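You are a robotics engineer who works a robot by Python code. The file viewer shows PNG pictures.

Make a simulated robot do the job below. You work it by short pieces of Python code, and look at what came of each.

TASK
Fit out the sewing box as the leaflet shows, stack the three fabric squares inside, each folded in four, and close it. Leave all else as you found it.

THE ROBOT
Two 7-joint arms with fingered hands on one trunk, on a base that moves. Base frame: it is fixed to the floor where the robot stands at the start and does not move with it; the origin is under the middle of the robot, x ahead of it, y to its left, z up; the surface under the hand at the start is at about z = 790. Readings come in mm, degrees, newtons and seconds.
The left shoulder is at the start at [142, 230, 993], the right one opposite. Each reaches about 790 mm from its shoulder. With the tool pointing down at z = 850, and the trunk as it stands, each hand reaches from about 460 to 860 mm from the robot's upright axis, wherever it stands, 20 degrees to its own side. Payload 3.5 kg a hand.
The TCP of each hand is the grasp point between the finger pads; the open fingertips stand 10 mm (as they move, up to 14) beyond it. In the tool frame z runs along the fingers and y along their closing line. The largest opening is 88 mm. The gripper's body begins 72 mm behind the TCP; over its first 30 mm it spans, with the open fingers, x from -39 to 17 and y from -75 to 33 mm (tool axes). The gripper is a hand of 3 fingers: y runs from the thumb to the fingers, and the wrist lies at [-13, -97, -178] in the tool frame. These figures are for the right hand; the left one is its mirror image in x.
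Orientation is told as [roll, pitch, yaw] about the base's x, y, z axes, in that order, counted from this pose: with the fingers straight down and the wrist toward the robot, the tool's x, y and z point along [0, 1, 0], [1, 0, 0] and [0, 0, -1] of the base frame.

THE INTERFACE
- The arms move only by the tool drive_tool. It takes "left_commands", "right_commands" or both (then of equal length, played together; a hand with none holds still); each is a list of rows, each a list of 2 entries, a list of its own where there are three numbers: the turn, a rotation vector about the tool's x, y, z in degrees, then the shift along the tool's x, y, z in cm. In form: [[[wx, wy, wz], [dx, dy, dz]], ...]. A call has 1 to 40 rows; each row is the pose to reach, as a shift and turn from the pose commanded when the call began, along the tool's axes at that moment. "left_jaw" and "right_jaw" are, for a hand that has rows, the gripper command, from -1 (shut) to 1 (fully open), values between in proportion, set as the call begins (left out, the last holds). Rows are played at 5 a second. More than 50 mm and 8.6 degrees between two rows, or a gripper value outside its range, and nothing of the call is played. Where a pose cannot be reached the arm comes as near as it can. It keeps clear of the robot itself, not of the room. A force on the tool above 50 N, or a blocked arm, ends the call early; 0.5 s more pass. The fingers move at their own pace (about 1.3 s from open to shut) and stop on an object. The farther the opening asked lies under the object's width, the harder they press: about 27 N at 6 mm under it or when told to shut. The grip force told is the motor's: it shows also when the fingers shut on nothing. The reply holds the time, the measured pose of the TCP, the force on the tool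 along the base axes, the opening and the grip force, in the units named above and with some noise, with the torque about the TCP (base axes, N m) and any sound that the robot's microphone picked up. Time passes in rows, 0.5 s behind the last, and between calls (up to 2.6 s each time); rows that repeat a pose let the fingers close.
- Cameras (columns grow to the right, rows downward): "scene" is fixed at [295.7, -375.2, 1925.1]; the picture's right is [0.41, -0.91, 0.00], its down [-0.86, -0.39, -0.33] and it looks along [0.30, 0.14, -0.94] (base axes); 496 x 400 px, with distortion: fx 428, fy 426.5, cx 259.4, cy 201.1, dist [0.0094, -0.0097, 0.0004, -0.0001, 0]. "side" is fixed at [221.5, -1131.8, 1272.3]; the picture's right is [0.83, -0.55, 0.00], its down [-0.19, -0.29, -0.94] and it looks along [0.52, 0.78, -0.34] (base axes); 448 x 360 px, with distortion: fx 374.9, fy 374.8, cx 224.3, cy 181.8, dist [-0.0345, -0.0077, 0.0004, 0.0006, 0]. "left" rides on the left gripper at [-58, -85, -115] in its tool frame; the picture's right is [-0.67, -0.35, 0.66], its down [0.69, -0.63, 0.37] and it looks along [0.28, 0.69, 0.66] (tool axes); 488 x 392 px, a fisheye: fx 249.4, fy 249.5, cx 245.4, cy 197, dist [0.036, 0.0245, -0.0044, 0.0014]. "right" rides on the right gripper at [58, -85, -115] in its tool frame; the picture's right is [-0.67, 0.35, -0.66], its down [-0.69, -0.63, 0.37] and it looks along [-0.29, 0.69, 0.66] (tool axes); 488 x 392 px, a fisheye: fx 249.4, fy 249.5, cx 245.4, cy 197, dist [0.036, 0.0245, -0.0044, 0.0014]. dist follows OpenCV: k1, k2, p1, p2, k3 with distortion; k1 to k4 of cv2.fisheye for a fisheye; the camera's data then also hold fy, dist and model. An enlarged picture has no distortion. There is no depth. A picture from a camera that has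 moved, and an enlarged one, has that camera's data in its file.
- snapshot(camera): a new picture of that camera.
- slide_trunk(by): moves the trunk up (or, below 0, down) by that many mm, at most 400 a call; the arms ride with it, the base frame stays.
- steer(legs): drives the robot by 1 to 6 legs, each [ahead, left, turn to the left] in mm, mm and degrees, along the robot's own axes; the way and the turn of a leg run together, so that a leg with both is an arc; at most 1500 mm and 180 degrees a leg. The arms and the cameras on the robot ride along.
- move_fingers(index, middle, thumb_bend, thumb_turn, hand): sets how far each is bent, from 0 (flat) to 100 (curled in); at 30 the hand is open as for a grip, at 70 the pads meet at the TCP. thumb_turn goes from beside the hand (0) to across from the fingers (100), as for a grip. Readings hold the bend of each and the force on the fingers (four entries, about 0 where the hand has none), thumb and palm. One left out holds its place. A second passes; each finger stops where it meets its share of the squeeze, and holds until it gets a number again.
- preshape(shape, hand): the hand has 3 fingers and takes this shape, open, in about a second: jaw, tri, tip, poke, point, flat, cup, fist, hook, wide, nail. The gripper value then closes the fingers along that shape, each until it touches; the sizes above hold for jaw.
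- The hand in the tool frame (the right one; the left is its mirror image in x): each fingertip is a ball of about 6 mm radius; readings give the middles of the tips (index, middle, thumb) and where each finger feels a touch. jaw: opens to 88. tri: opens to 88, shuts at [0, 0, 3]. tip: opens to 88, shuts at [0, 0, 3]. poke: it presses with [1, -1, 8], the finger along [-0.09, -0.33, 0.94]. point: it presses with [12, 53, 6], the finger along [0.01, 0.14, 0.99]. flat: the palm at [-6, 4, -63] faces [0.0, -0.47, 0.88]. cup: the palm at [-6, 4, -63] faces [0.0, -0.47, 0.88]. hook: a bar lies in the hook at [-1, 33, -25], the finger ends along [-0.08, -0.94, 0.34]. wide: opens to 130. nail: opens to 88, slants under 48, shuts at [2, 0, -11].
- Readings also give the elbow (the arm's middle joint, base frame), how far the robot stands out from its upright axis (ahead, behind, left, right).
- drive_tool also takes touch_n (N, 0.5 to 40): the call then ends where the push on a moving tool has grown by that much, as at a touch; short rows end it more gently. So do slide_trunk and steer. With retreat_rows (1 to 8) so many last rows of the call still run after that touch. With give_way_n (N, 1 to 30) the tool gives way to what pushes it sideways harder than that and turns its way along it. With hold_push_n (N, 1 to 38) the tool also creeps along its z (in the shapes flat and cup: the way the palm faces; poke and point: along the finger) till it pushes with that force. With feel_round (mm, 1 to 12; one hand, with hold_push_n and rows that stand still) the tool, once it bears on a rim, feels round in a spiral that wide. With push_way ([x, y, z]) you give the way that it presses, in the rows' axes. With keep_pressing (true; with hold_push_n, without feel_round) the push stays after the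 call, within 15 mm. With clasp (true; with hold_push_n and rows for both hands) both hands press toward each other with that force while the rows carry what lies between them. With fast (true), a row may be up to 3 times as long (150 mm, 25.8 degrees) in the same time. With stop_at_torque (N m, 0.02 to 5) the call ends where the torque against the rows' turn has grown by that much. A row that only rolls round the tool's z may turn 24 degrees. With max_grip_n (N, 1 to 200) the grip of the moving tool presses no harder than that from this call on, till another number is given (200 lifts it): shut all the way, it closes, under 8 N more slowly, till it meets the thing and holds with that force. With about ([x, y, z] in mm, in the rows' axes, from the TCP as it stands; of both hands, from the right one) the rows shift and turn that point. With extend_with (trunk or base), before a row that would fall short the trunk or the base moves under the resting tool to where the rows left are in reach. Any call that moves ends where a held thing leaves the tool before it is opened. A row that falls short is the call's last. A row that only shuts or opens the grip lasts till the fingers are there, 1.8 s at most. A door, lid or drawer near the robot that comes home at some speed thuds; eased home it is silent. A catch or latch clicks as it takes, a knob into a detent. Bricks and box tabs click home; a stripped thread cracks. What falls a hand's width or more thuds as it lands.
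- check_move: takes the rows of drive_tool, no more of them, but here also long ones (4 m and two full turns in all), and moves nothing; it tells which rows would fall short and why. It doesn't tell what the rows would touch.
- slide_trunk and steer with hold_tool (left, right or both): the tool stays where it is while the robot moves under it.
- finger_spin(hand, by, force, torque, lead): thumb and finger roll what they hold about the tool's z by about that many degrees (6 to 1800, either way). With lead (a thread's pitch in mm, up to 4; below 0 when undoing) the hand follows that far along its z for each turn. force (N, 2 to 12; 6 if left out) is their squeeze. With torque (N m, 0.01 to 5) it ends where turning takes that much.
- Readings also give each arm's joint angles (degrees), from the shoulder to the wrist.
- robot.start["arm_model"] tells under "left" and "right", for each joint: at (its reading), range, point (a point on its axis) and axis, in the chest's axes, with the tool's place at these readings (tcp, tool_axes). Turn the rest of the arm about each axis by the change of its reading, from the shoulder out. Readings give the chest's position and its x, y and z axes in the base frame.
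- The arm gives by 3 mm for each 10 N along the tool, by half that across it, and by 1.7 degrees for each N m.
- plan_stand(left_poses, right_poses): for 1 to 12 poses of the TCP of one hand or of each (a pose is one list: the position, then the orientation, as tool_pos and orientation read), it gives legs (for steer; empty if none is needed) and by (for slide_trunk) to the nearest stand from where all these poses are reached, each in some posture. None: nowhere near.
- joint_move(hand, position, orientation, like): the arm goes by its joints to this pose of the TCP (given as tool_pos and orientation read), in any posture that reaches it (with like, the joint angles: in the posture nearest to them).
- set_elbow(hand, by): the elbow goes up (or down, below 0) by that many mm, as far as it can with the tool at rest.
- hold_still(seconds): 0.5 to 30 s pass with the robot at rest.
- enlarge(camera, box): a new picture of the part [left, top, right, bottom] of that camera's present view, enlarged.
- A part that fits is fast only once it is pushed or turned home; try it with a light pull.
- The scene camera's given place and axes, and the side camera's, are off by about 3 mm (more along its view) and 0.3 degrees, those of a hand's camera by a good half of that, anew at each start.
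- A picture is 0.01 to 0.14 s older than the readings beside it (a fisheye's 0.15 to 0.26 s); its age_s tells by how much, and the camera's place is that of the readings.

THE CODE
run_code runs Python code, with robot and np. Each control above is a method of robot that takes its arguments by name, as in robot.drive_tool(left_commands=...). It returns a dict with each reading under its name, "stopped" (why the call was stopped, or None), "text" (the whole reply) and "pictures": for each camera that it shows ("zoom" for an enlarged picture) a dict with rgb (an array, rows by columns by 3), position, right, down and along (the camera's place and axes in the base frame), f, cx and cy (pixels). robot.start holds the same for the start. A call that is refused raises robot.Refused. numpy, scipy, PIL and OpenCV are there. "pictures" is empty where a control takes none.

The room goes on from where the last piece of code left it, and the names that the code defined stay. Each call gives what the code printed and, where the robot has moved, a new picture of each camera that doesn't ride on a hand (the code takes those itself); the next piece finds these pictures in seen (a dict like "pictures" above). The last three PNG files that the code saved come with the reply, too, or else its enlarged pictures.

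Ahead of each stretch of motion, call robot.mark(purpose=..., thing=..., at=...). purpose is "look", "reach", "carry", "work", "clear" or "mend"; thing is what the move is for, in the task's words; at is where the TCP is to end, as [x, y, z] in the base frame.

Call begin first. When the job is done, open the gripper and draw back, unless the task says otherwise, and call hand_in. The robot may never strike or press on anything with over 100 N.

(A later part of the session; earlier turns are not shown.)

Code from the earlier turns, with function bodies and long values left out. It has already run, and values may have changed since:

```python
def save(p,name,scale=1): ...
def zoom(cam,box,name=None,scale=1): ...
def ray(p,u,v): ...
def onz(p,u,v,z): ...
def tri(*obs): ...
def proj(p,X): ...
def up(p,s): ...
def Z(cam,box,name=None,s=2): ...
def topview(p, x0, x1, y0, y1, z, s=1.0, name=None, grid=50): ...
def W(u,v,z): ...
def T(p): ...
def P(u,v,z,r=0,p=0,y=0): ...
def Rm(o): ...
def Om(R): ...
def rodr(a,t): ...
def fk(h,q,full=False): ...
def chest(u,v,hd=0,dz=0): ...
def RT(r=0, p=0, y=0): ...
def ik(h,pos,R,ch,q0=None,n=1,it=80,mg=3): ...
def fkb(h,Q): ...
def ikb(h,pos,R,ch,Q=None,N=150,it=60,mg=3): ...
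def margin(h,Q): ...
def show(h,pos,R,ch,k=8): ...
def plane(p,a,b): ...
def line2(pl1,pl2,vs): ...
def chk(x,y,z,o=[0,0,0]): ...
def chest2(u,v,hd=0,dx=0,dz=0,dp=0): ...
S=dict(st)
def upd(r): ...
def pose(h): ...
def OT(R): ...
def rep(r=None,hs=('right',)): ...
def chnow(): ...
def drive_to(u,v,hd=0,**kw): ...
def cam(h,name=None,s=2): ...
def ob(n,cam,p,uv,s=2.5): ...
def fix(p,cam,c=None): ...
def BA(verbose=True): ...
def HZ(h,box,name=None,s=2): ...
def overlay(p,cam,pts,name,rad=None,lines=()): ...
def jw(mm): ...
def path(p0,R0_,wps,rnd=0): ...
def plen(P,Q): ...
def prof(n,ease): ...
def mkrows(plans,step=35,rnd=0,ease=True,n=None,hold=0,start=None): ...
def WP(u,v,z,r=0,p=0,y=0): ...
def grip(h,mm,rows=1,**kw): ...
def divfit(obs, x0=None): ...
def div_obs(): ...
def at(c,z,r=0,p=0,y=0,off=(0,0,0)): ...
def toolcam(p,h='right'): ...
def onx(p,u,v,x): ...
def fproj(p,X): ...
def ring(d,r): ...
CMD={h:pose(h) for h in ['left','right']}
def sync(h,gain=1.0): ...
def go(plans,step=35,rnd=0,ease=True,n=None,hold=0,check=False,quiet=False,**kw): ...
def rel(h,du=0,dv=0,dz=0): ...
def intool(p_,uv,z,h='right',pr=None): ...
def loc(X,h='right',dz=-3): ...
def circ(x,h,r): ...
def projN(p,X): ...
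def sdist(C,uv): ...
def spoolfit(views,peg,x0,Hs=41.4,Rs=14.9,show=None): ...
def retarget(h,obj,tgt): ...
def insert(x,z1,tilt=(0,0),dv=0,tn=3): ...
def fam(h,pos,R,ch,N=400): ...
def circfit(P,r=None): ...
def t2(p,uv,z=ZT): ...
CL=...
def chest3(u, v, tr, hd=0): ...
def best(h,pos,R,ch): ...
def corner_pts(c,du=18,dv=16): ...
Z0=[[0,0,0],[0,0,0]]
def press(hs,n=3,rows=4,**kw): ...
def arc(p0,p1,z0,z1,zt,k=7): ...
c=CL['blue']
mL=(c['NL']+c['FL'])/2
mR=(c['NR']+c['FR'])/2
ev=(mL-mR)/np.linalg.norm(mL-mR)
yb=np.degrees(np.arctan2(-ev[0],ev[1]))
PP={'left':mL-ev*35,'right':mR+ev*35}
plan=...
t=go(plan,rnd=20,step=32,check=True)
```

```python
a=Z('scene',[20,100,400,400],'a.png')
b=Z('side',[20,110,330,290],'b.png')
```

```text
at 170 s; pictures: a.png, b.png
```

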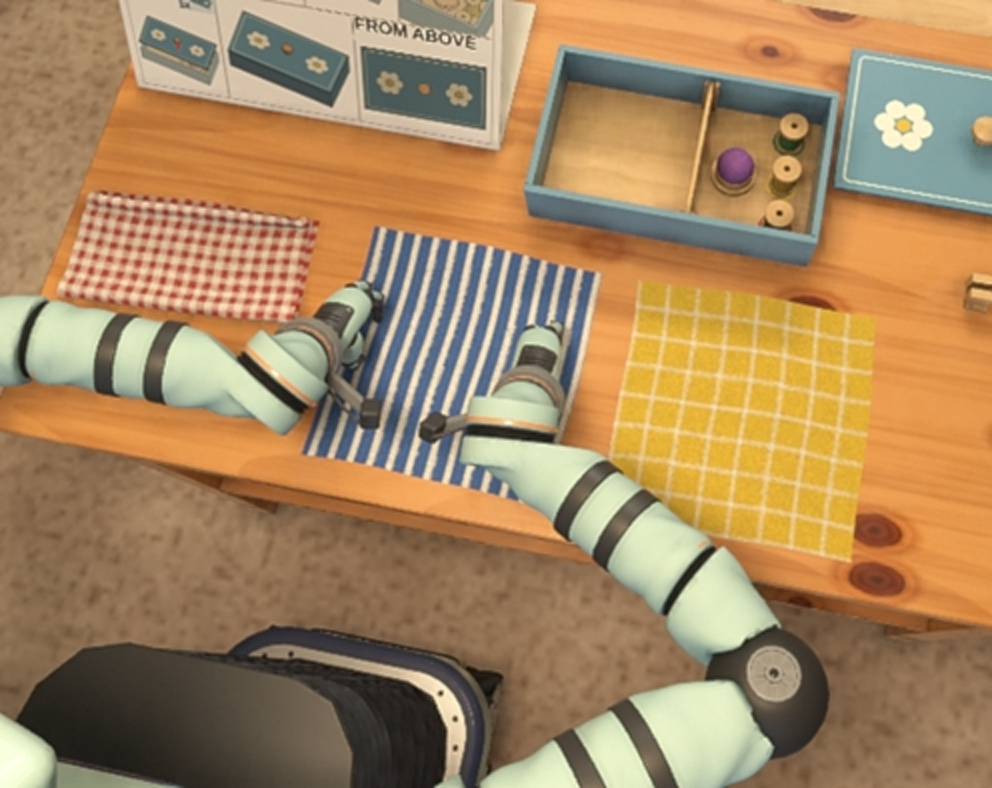

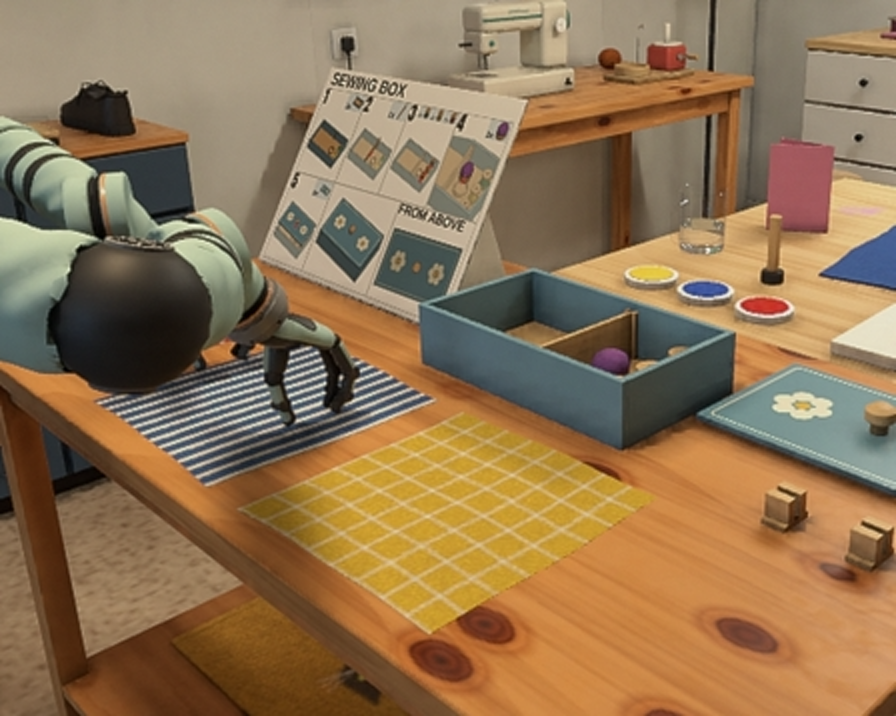

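```python
robot.mark(purpose="reach",thing="blue fabric square",at=W(*PP['right'],799).tolist())
r=go({h:[WP(*PP[h],801.5,0,0,yb)] for h in PP},n=2,max_grip_n=7)
r=press(['left','right'],3.5,3)
r=press(['left','right'],3.5,7,left_jaw=-1,right_jaw=-1,max_grip_n=7)
a=HZ('right',[120,150,320,330],'a.png');b=HZ('left',[170,150,370,330],'b.png')
c=Z('side',[60,170,200,250],'c.png')
```

```text
left T [ 463.  -108.8  801.5] o [ 0.2  0.3 -1.8] F [1.1 0.4 0.5] w 33.8 g 0.1 q [ 88.  25. -81.  93.  70. -96. 121.]
right T [ 458.6 -293.   800.2] o [-0.1  0.  -1.8] F [-0.1  0.5 -0.5] w 33.2 g 0.1 q [ 62.  70. -64. 118.  61. -78.  96.]
t 170.5 stopped: None
  | left joints allow a turn about the tool's z of: [140.0, -60.0]
  | right joints allow a turn about the tool's z of: [50.0, -290.0]
left T [ 462.7 -109.2  800.3] o [ 0.1  0.1 -1.8] F [1.2 0.2 4.2] w 34.0 g 0.0 q [ 88.  24. -81.  93.  69. -96. 121.]
right T [ 459.1 -292.8  799.7] o [-0.1  0.  -1.8] F [ 0.  -0.3  4.1] w 33.9 g 0.0 q [ 62.  70. -64. 118.  60. -78.  96.]
t 171.6 stopped: None
  | left joints allow a turn about the tool's z of: [140.0, -50.0]
  | right joints allow a turn about the tool's z of: [50.0, -290.0]
left [[-5.4, 23.3, 2.5], [8.8, 22.3, 2.7], [-0.1, -23.2, 2.0]] [0.1, 0.0, 0.1, 0.0, 0.0, 0.0]
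right [[4.5, 22.5, 2.4], [-8.4, 22.5, 3.2], [-0.1, -23.3, 3.0]] [0.0, 0.0, 0.1, 0.0, 0.0, 0.0]
left T [ 463.9 -109.2  799.2] o [ 0.1  0.2 -1.8] F [ 0.  -0.7  6.7] w 0.0 g 1.7 q [ 88.  24. -81.  93.  69. -96. 121.]
right T [ 458.4 -293.   801.3] o [-0.1 -0.1 -1.8] F [1.3 0.1 4.8] w 0.0 g 6.9 q [ 62.  70. -64. 118.  61. -78.  96.]
t 173.5 stopped: None
  | left joints allow a turn about the tool's z of: [140.0, -50.0]
  | right joints allow a turn about the tool's z of: [50.0, -290.0]
left [[-5.0, 3.7, 4.3], [8.4, 3.3, 3.5], [-0.7, -7.1, 3.0]] [0.0, 0.1, 0.0, 0.0, 0.0, 0.0]
right [[6.2, 3.3, 4.1], [-9.4, 0.2, 5.0], [-0.5, -6.9, 3.8]] [0.0, 0.0, 0.0, 0.0, 0.0, 0.0]
at 174 s; pictures: scene, side, a.png, b.png, c.png
```

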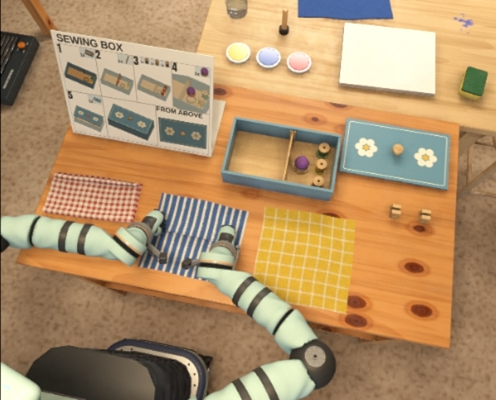

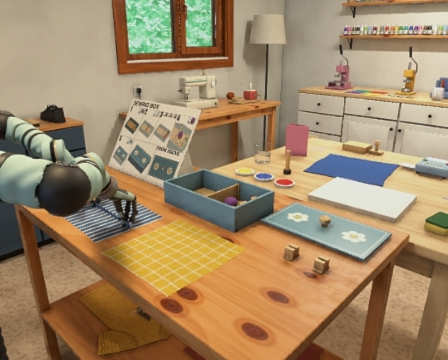

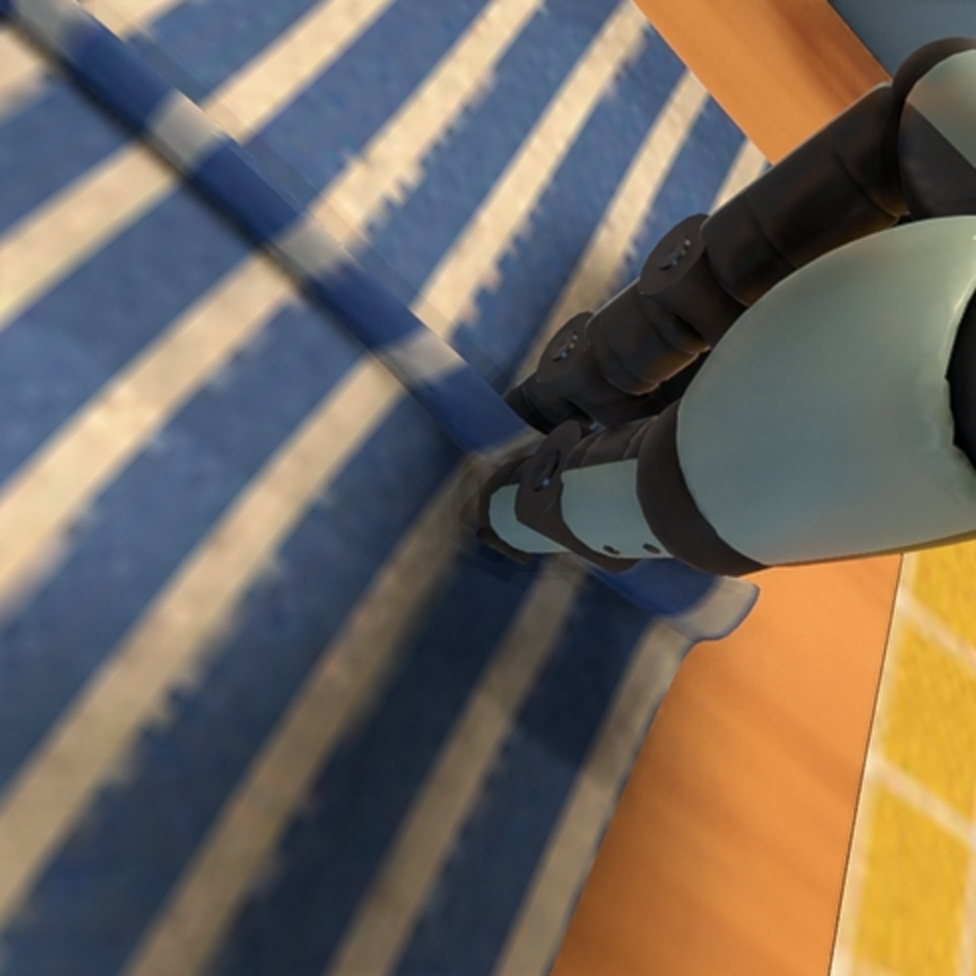

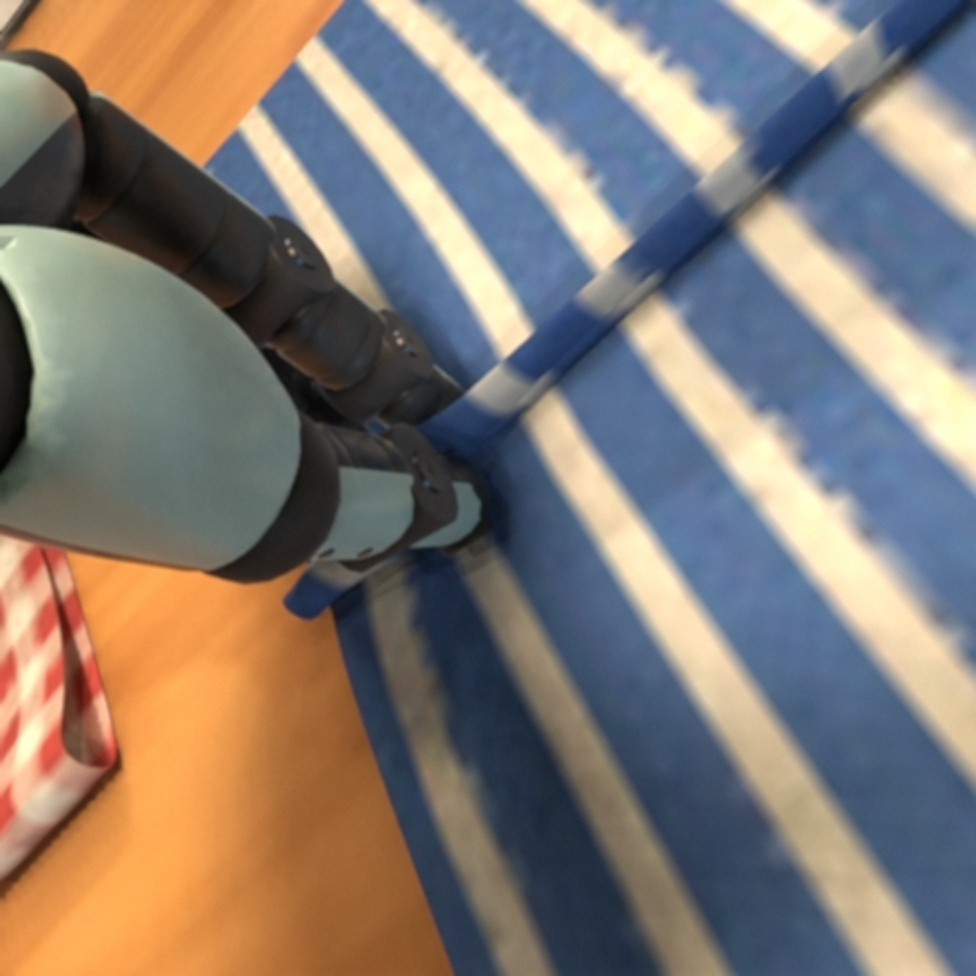

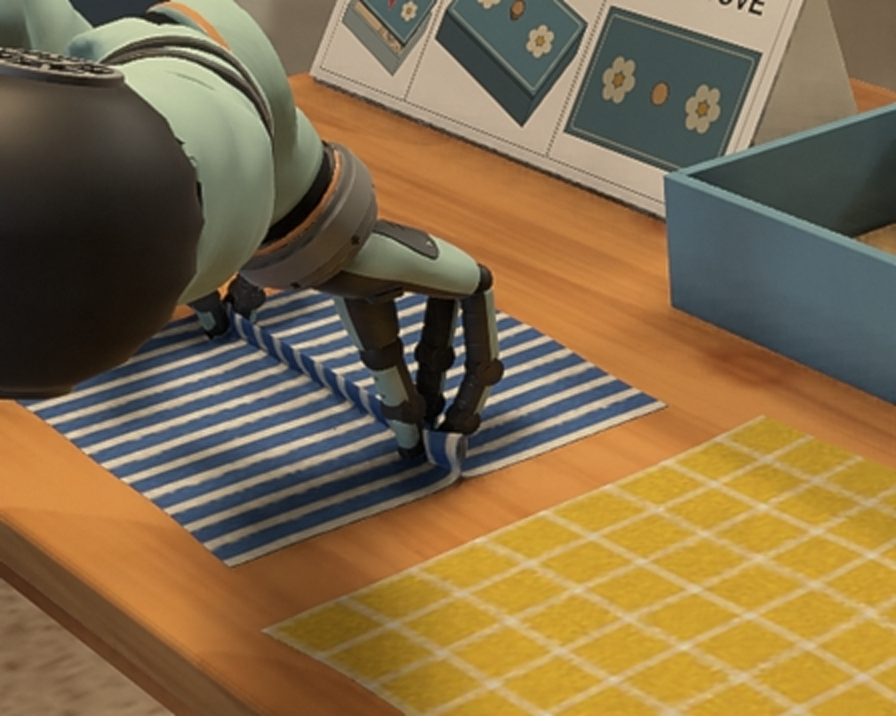

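```python
robot.mark(purpose="work",thing="blue fabric square (first fold)",at=W(PP['right'][0]+135,PP['right'][1],925).tolist())
r=go({h:[WP(*PP[h],850,0,0,yb)] for h in PP},n=5)
for h in PP:print(S[h+'_fingertips'])
c=Z('side',[60,150,200,250],'c.png')
a=HZ('right',[60,110,380,380],'a.png');b=HZ('left',[110,110,430,380],'b.png')
```

```text
left T [ 464.7 -109.1  850.8] o [-0.1 -0.2 -1.9] F [-0.7 -0.9  0.3] w 0.0 g 7.1 q [  92.   27.  -78.   96.   76. -101.  122.]
right T [ 457.9 -292.6  848.4] o [-0.1  0.  -1.8] F [-0.4  1.4  0.2] w 0.0 g 7.1 q [ 67.  74. -61. 121.  69. -82.  96.]
t 175.4 stopped: None
  | left joints allow a turn about the tool's z of: [150.0, -60.0]
  | right joints allow a turn about the tool's z of: [50.0, -150.0]
[[-3.6, 4.1, 4.2], [9.1, 1.6, 4.1], [0.0, -5.8, 4.0]]
[[3.7, 3.4, 2.8], [-9.8, 0.9, 4.0], [-1.4, -5.5, 4.1]]
at 175 s; pictures: scene, side, c.png, a.png, b.png
```

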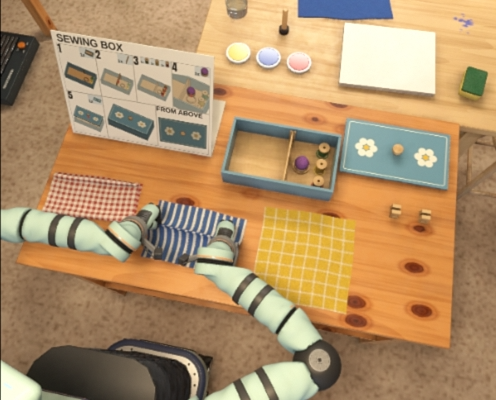

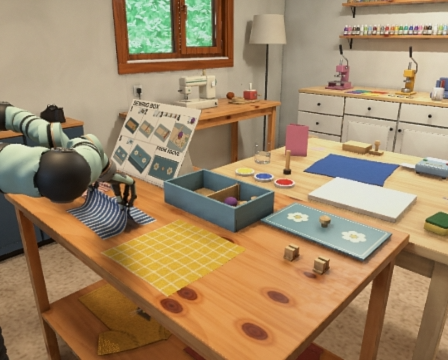

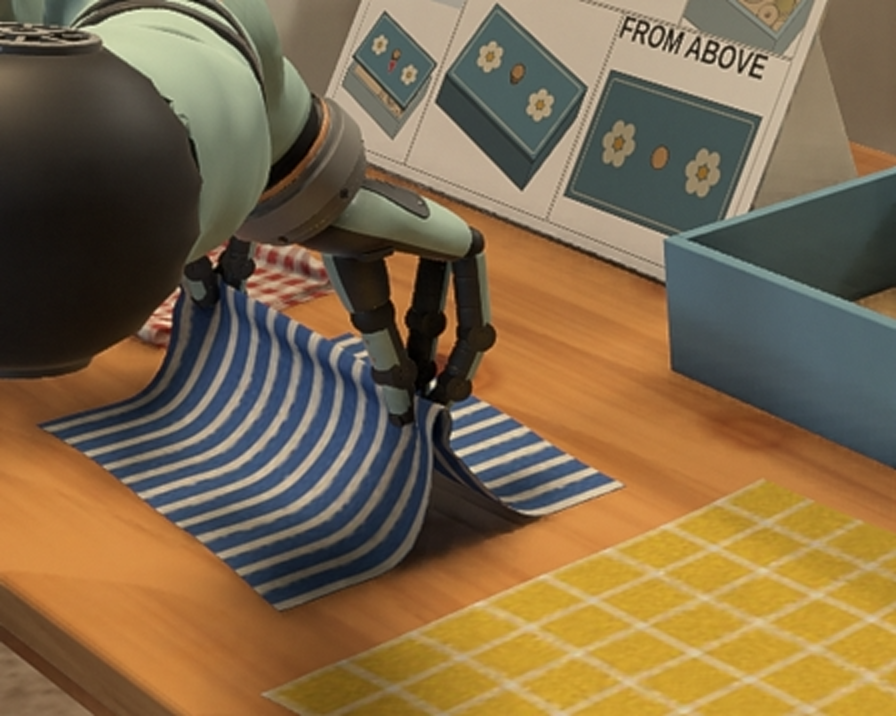

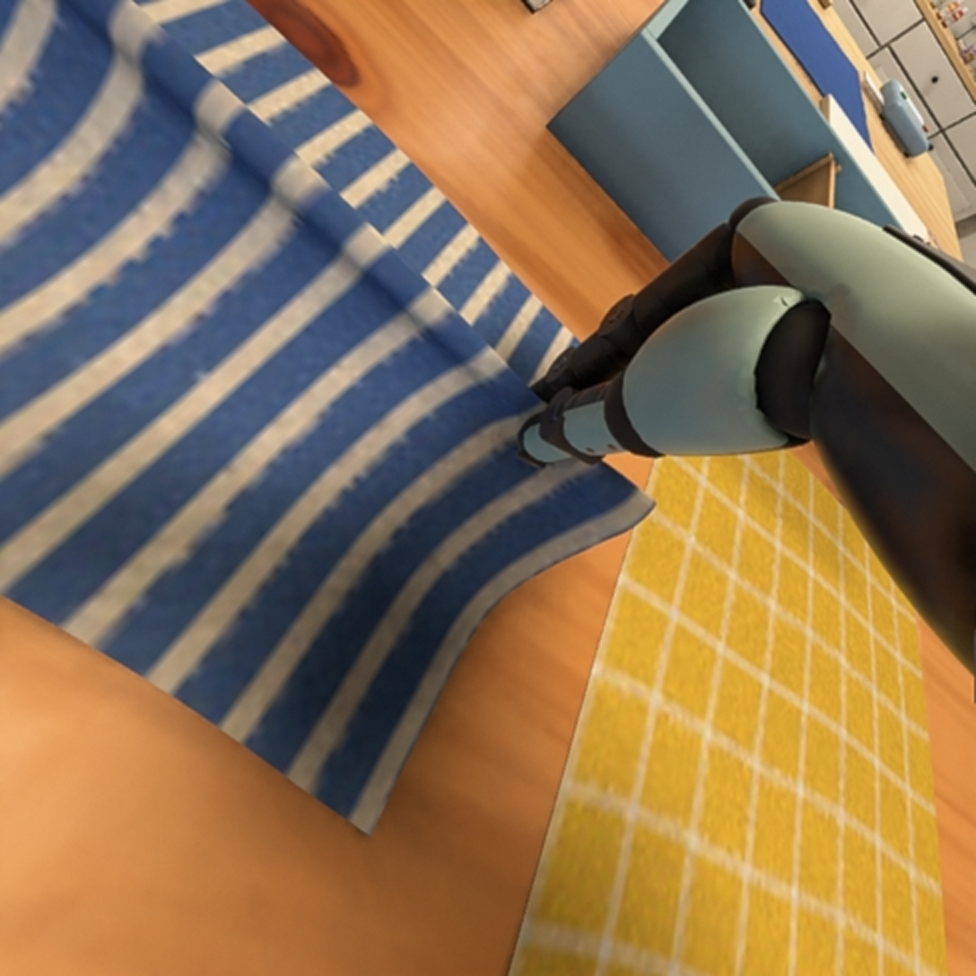

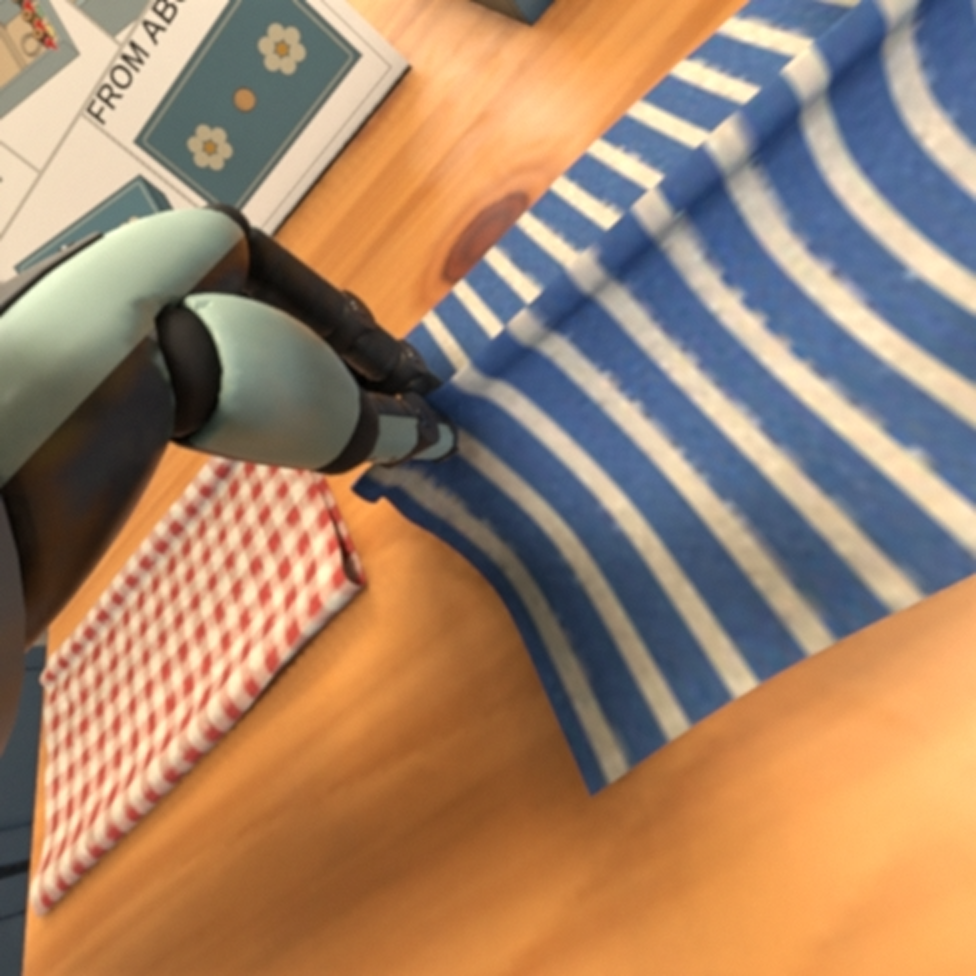

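```python
sp={'left':1.0,'right':-1.0}
def bp(h,du,z,p=0): return WP(PP[h][0]+du,PP[h][1]+sp[h]+du*np.tan(np.radians(yb)),z,0,p,yb)
pl={h:[bp(h,0,915),bp(h,40,940),bp(h,125,935)] for h in PP}
r=go(pl,step=22,rnd=25)
c=Z('side',[60,130,210,250],'c.png')
a=HZ('right',[0,90,380,392],'a.png');b=HZ('left',[108,90,488,392],'b.png')
```

```text
left T [ 589.1 -113.7  935.3] o [-0.1 -0.1 -1.9] F [ 0.9 -1.1  0.4] w 0.0 g 7.1 q [101.  20. -68.  62.  80. -91.  90.]
right T [ 583.8 -298.9  934.5] o [ 0.1  0.1 -1.7] F [0.1 0.5 0.6] w 0.0 g 7.3 q [ 81.  62. -57.  90.  84. -84.  74.]
t 178.1 stopped: None
  | left joints allow a turn about the tool's z of: [80.0, -40.0]
  | right joints allow a turn about the tool's z of: [110.0, -100.0]
at 179 s; pictures: scene, side, c.png, a.png, b.png
```

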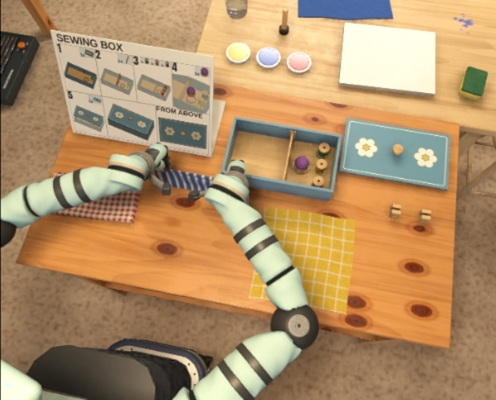

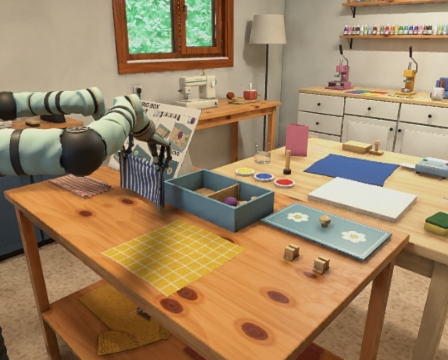

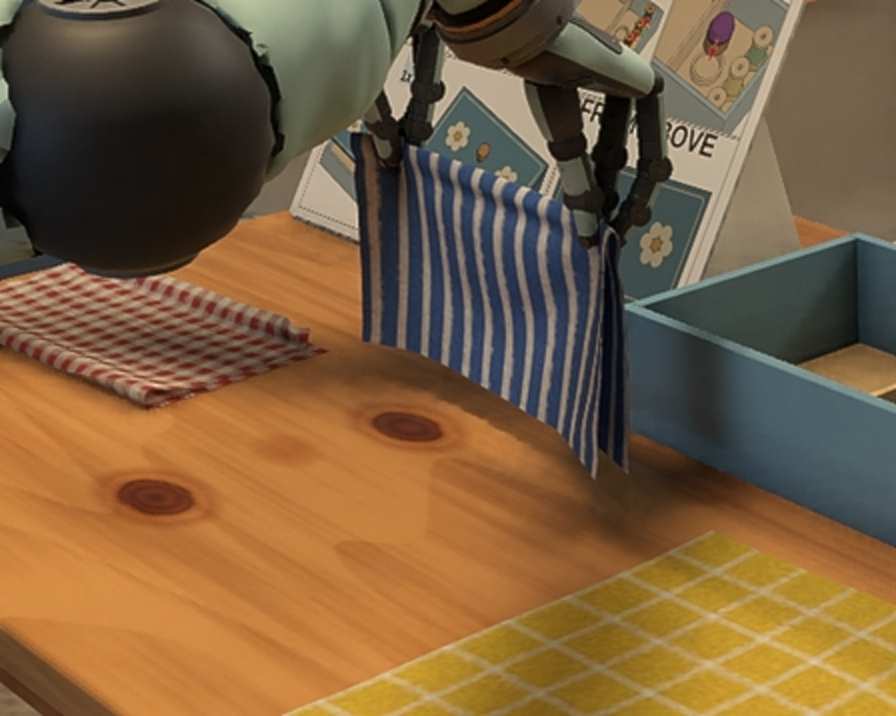

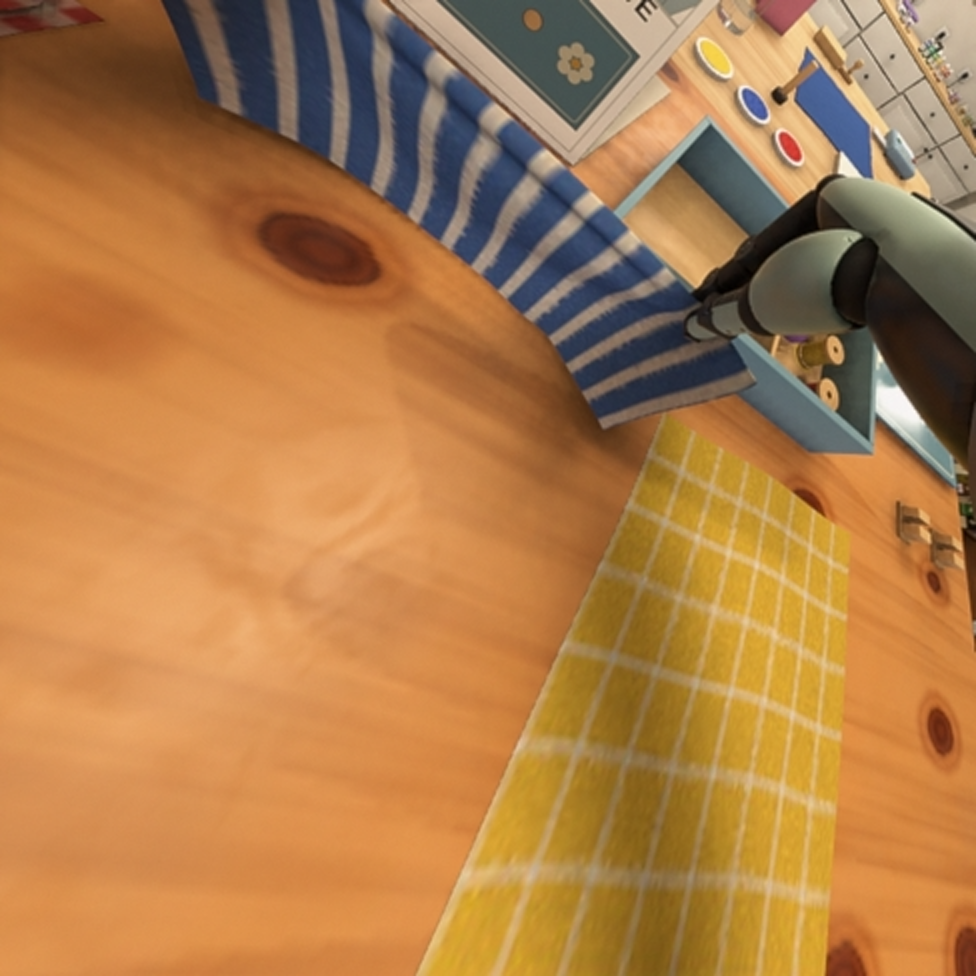

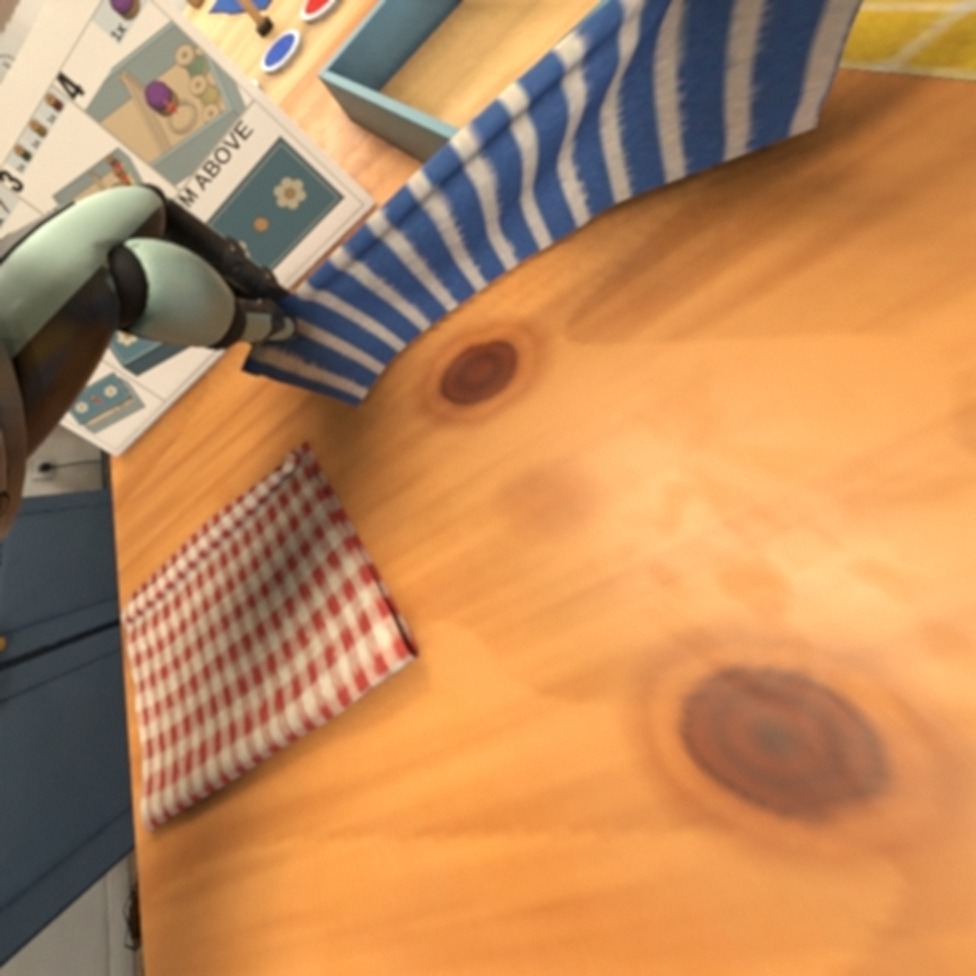

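```python
sc=fix(c,'side');ra=fix(a,'right');lb=fix(b,'left')
for nm,o in dict(nearR=[(sc,597,477),(ra,603,428),(lb,817,128)],nearL=[(sc,364,341),(lb,360,405),(ra,200,98)],topR=[(sc,603,232),(ra,755,380)],topL=[(sc,352,133),(lb,243,368)]).items():
    x,e=tri(*o);print(nm,T(x),np.round(e,1))
# far right corner: intersect side ray with plane v=-335
from numpy import array
o,d=ray(sc,629,472);oT=T(o);dT=T(o+d*1000)-oT
for v in (-325,-335):
    s=(v-oT[1])/dT[1];print(oT+dT*s)
```

```text
nearR [ 550.1 -327.7  817.7] [0.5 0.4 0.3]
nearL [574.2 -84.2 819.1] [1.5 1.5 0.1]
topR [ 565.9 -327.   942.4] [2. 2.]
topL [574.2 -94.4 944.2] [1.7 1.7]
[ 572.3 -325.   812.4]
[ 564.8 -335.   818. ]
at 179 s; pictures: none, as the robot has not moved
```

```python
pl={h:[bp(h,122,912,0),bp(h,96,895,-8),bp(h,50,852,-22),bp(h,8,815,-35)] for h in PP}
t=go(pl,step=16,rnd=10,check=True)
```

```text
15 rows: every row is in reach
at 179 s; pictures: scene, side
```

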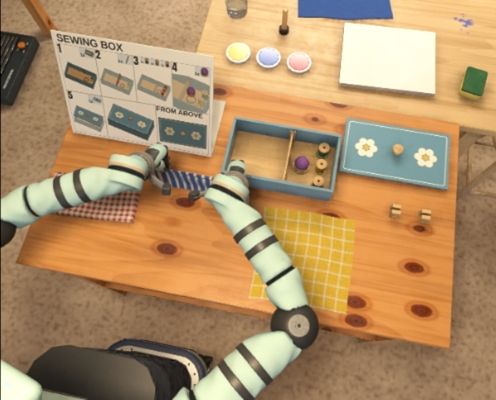

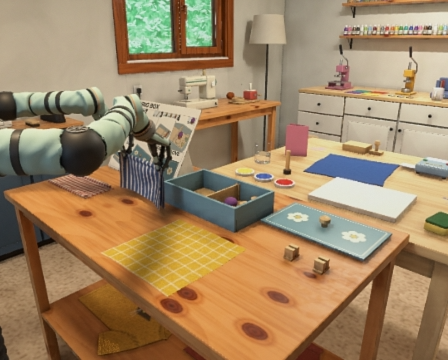

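```python
robot.mark(purpose="work",thing="blue fabric square (first fold)",at=bp('right',-3,815)[0].tolist())
pl={h:[bp(h,128,912,0),bp(h,100,903,-4),bp(h,80,892,-10),bp(h,38,851,-23),bp(h,-3,815,-35)] for h in PP}
r=go(pl,step=15,rnd=8)
c=Z('side',[60,150,200,250],'c.png')
a=HZ('right',[0,60,380,362],'a.png');b=HZ('left',[108,60,488,362],'b.png')
```

```text
left T [ 460.5 -108.2  814.5] o [ -0.4 -35.   -1.7] F [-0.4 -0.  -0.1] w 0.0 g 7.1 q [  80.   22.  -89.  103.   34. -117.  145.]
right T [ 455.2 -292.9  813.7] o [  0.4 -35.1  -2. ] F [ 0.3 -0.5  0.4] w 0.0 g 7.3 q [ 40.  68. -59. 128.   4. -80. 118.]
t 182.7 stopped: None
  | left joints allow a turn about the tool's z of: [170.0, -60.0]
  | right joints allow a turn about the tool's z of: [110.0, -300.0]
at 183 s; pictures: scene, side, c.png, a.png, b.png
```

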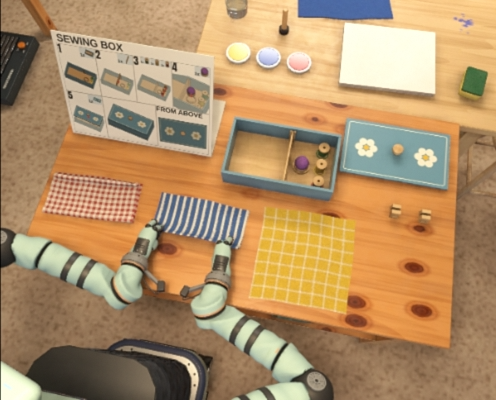

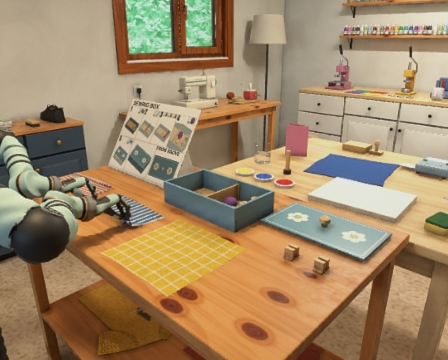

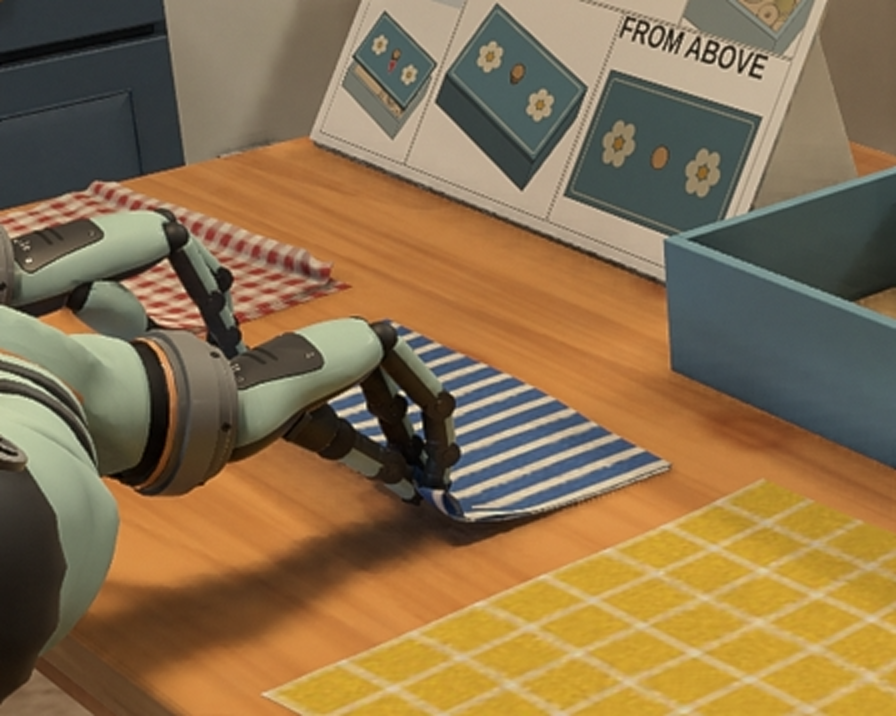

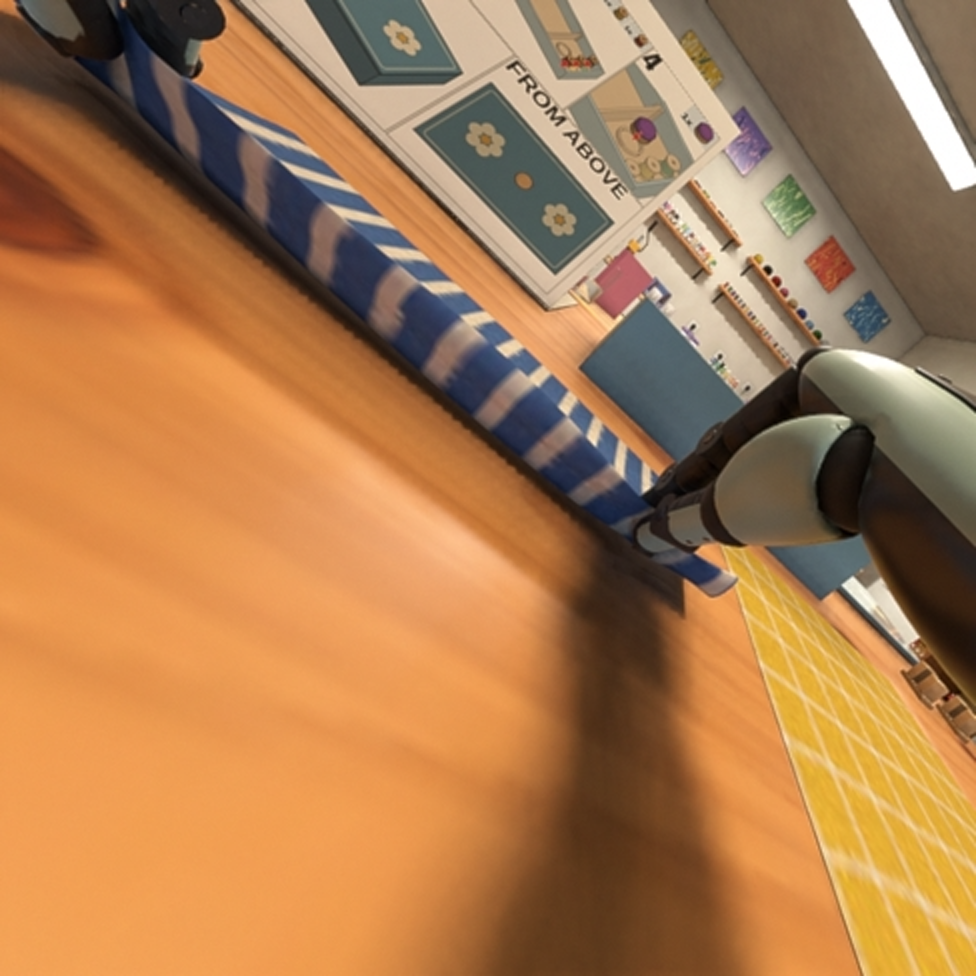

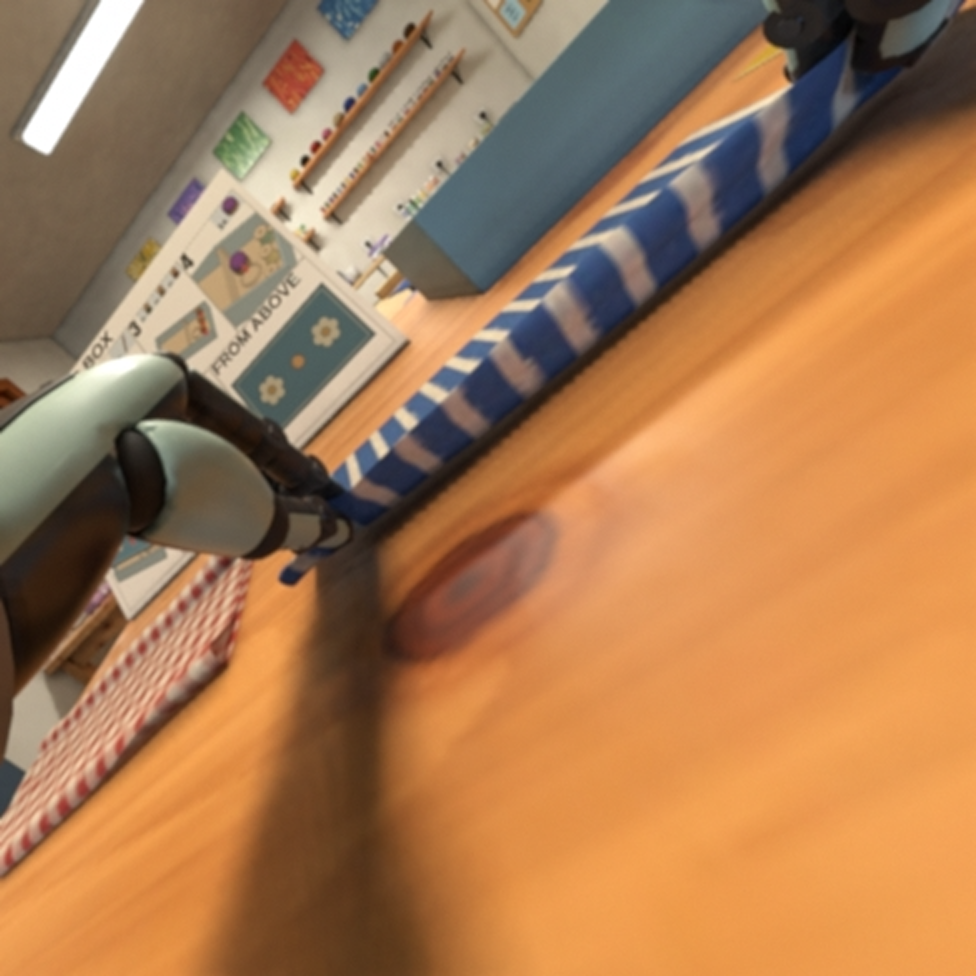

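```python
poses={'blue':WP(510,-203,801,0,0,88),'blueUp':WP(510,-203,930,0,0,88),'red':WP(520,104,802,0,0,93.5),'redUp':WP(520,104,930,0,0,93.5),
 'over':WP(780,-330,1000,0,-20,0),'lay0':WP(795,-330,915,0,-20,0),'lay0v':WP(795,-330,915,0,-5,0),'lay1':WP(695,-330,835,0,-20,0),'pat':WP(700,-330,810,0,0,0)}
print(list(poses))
for st in [(-69,-55.6,95),(-20,-55.6,95),(30,-55.6,95),(30,-100,95),(0,-100,95),(45,-100,95),(-69,-55.6,30),(0,-55.6,50),(30,-100,50)]:
    ch=chest3(*st);print(st,[best('right',*p,ch) for p in poses.values()])
```

```text
['blue', 'blueUp', 'red', 'redUp', 'over', 'lay0', 'lay0v', 'lay1', 'pat']
(-69, -55.6, 95) [54, 40, -1, -1, -1, -1, -1, 54, -1]
(-20, -55.6, 95) [54, 39, 27, 34, 43, 29, -1, 68, 50]
(30, -55.6, 95) [45, 38, 36, 39, 68, 60, 40, 53, 70]
(30, -100, 95) [45, 40, 26, 32, 69, 61, 42, 52, 69]
(0, -100, 95) [54, 43, 19, 28, 56, 46, -1, 61, 61]
(45, -100, 95) [41, 36, 28, 34, 67, 67, 51, 48, 64]
(-69, -55.6, 30) [37, 28, 34, 30, 29, 22, -1, 65, 53]
(0, -55.6, 50) [41, 29, 40, 39, 65, 61, 39, 49, 67]
(30, -100, 50) [34, 34, 34, 31, 65, 68, 57, 40, 56]
at 183 s; pictures: none, as the robot has not moved
```

```python
robot.mark(purpose="clear",thing="blue fabric square",at=bp('right',-40,835)[0].tolist())
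c_=mkrows({h:[bp(h,-30,817,-35),bp(h,-42,835,-30)] for h in PP},step=14,rnd=8,start=CMD)
for k in c_: c_[k]=[Z0,Z0]+c_[k]
r=upd(robot.drive_tool(**c_,left_jaw=jw(22),right_jaw=jw(22)))
for h in PP: CMD[h]=bp(h,-42,835,-30);sync(h,.25)
rep(r,('left','right'))
c=Z('side',[60,170,180,250],'c.png')
a=Z('scene',[140,175,265,275],'a.png')
```

```text
left T [ 421.8 -106.4  835. ] o [ -0.  -30.1  -1.7] F [ 0.9 -0.  -0.4] w 21.4 g 0.2 q [  76.   22.  -82.  112.   43. -128.  144.]
right T [ 416.8 -295.   834.7] o [  0.1 -30.1  -1.8] F [-1.1  0.3 -0.2] w 22.3 g 0.0 q [ 40.  73. -56. 138.  14. -86. 117.]
t 185.7 stopped: None
  | left joints allow a turn about the tool's z of: [150.0, -60.0]
  | right joints allow a turn about the tool's z of: [100.0, -100.0]
at 186 s; pictures: scene, side, c.png, a.png
```

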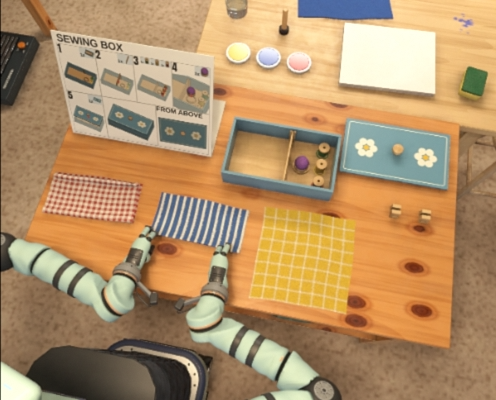

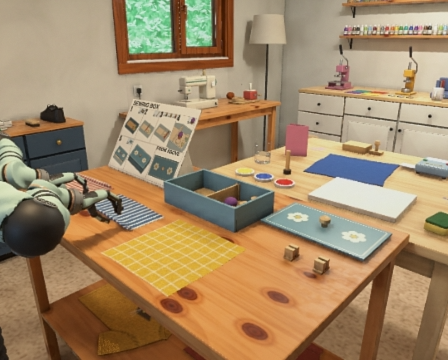

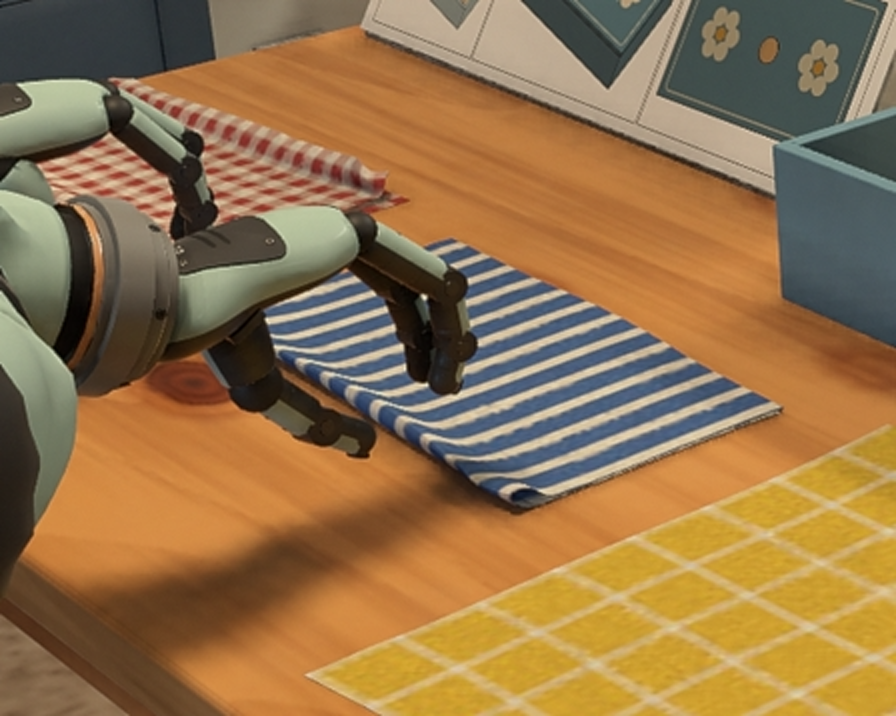

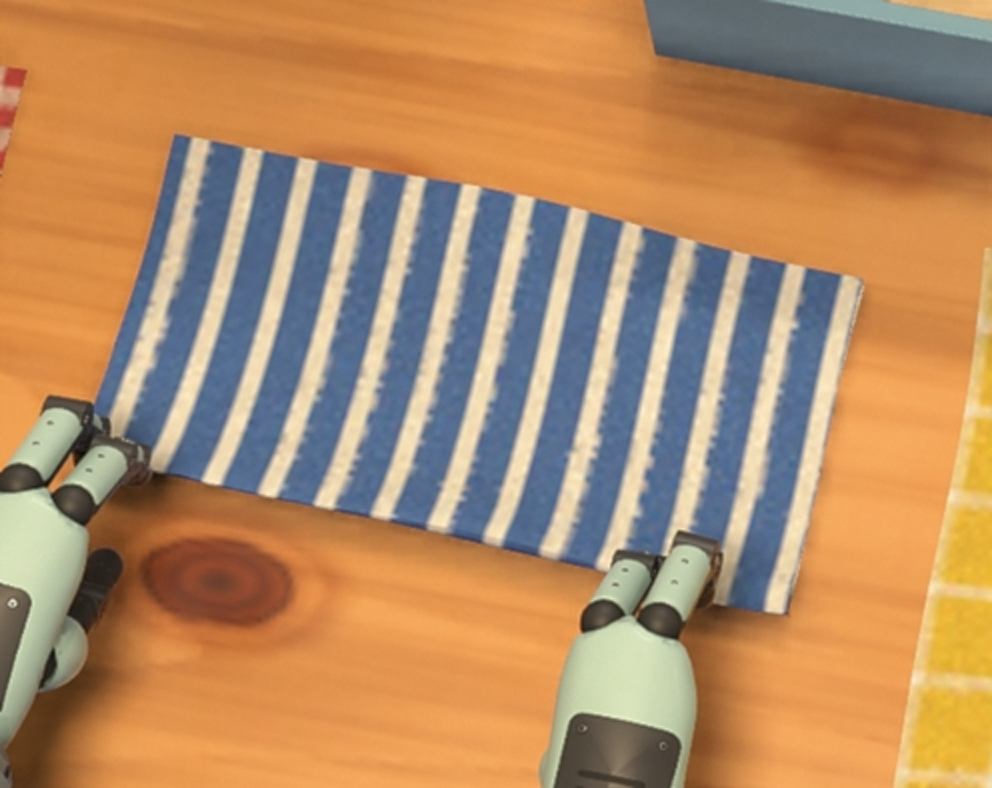

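```python
sa=fix(a,'scene')
for nm,uv,z in [('FL',(175,134),794),('FR',(863,280),794),('NR',(788,614),800),('L near',(97,403),796),('spine',(160,473),800),('spine',(440,532),800),('far',(520,193),794)]: print(nm,t2(sa,uv,z))
b=Z('scene',[210,105,350,215],'b.png')
```

```text
FL [571.5 -78.5]
FR [ 563.5 -332.4]
NR [ 439.5 -331.2]
L near [468.6 -78.7]
spine [ 447.4 -108.2]
spine [ 445.2 -208.1]
far [ 572.7 -205.6]
at 186 s; pictures: b.png
```

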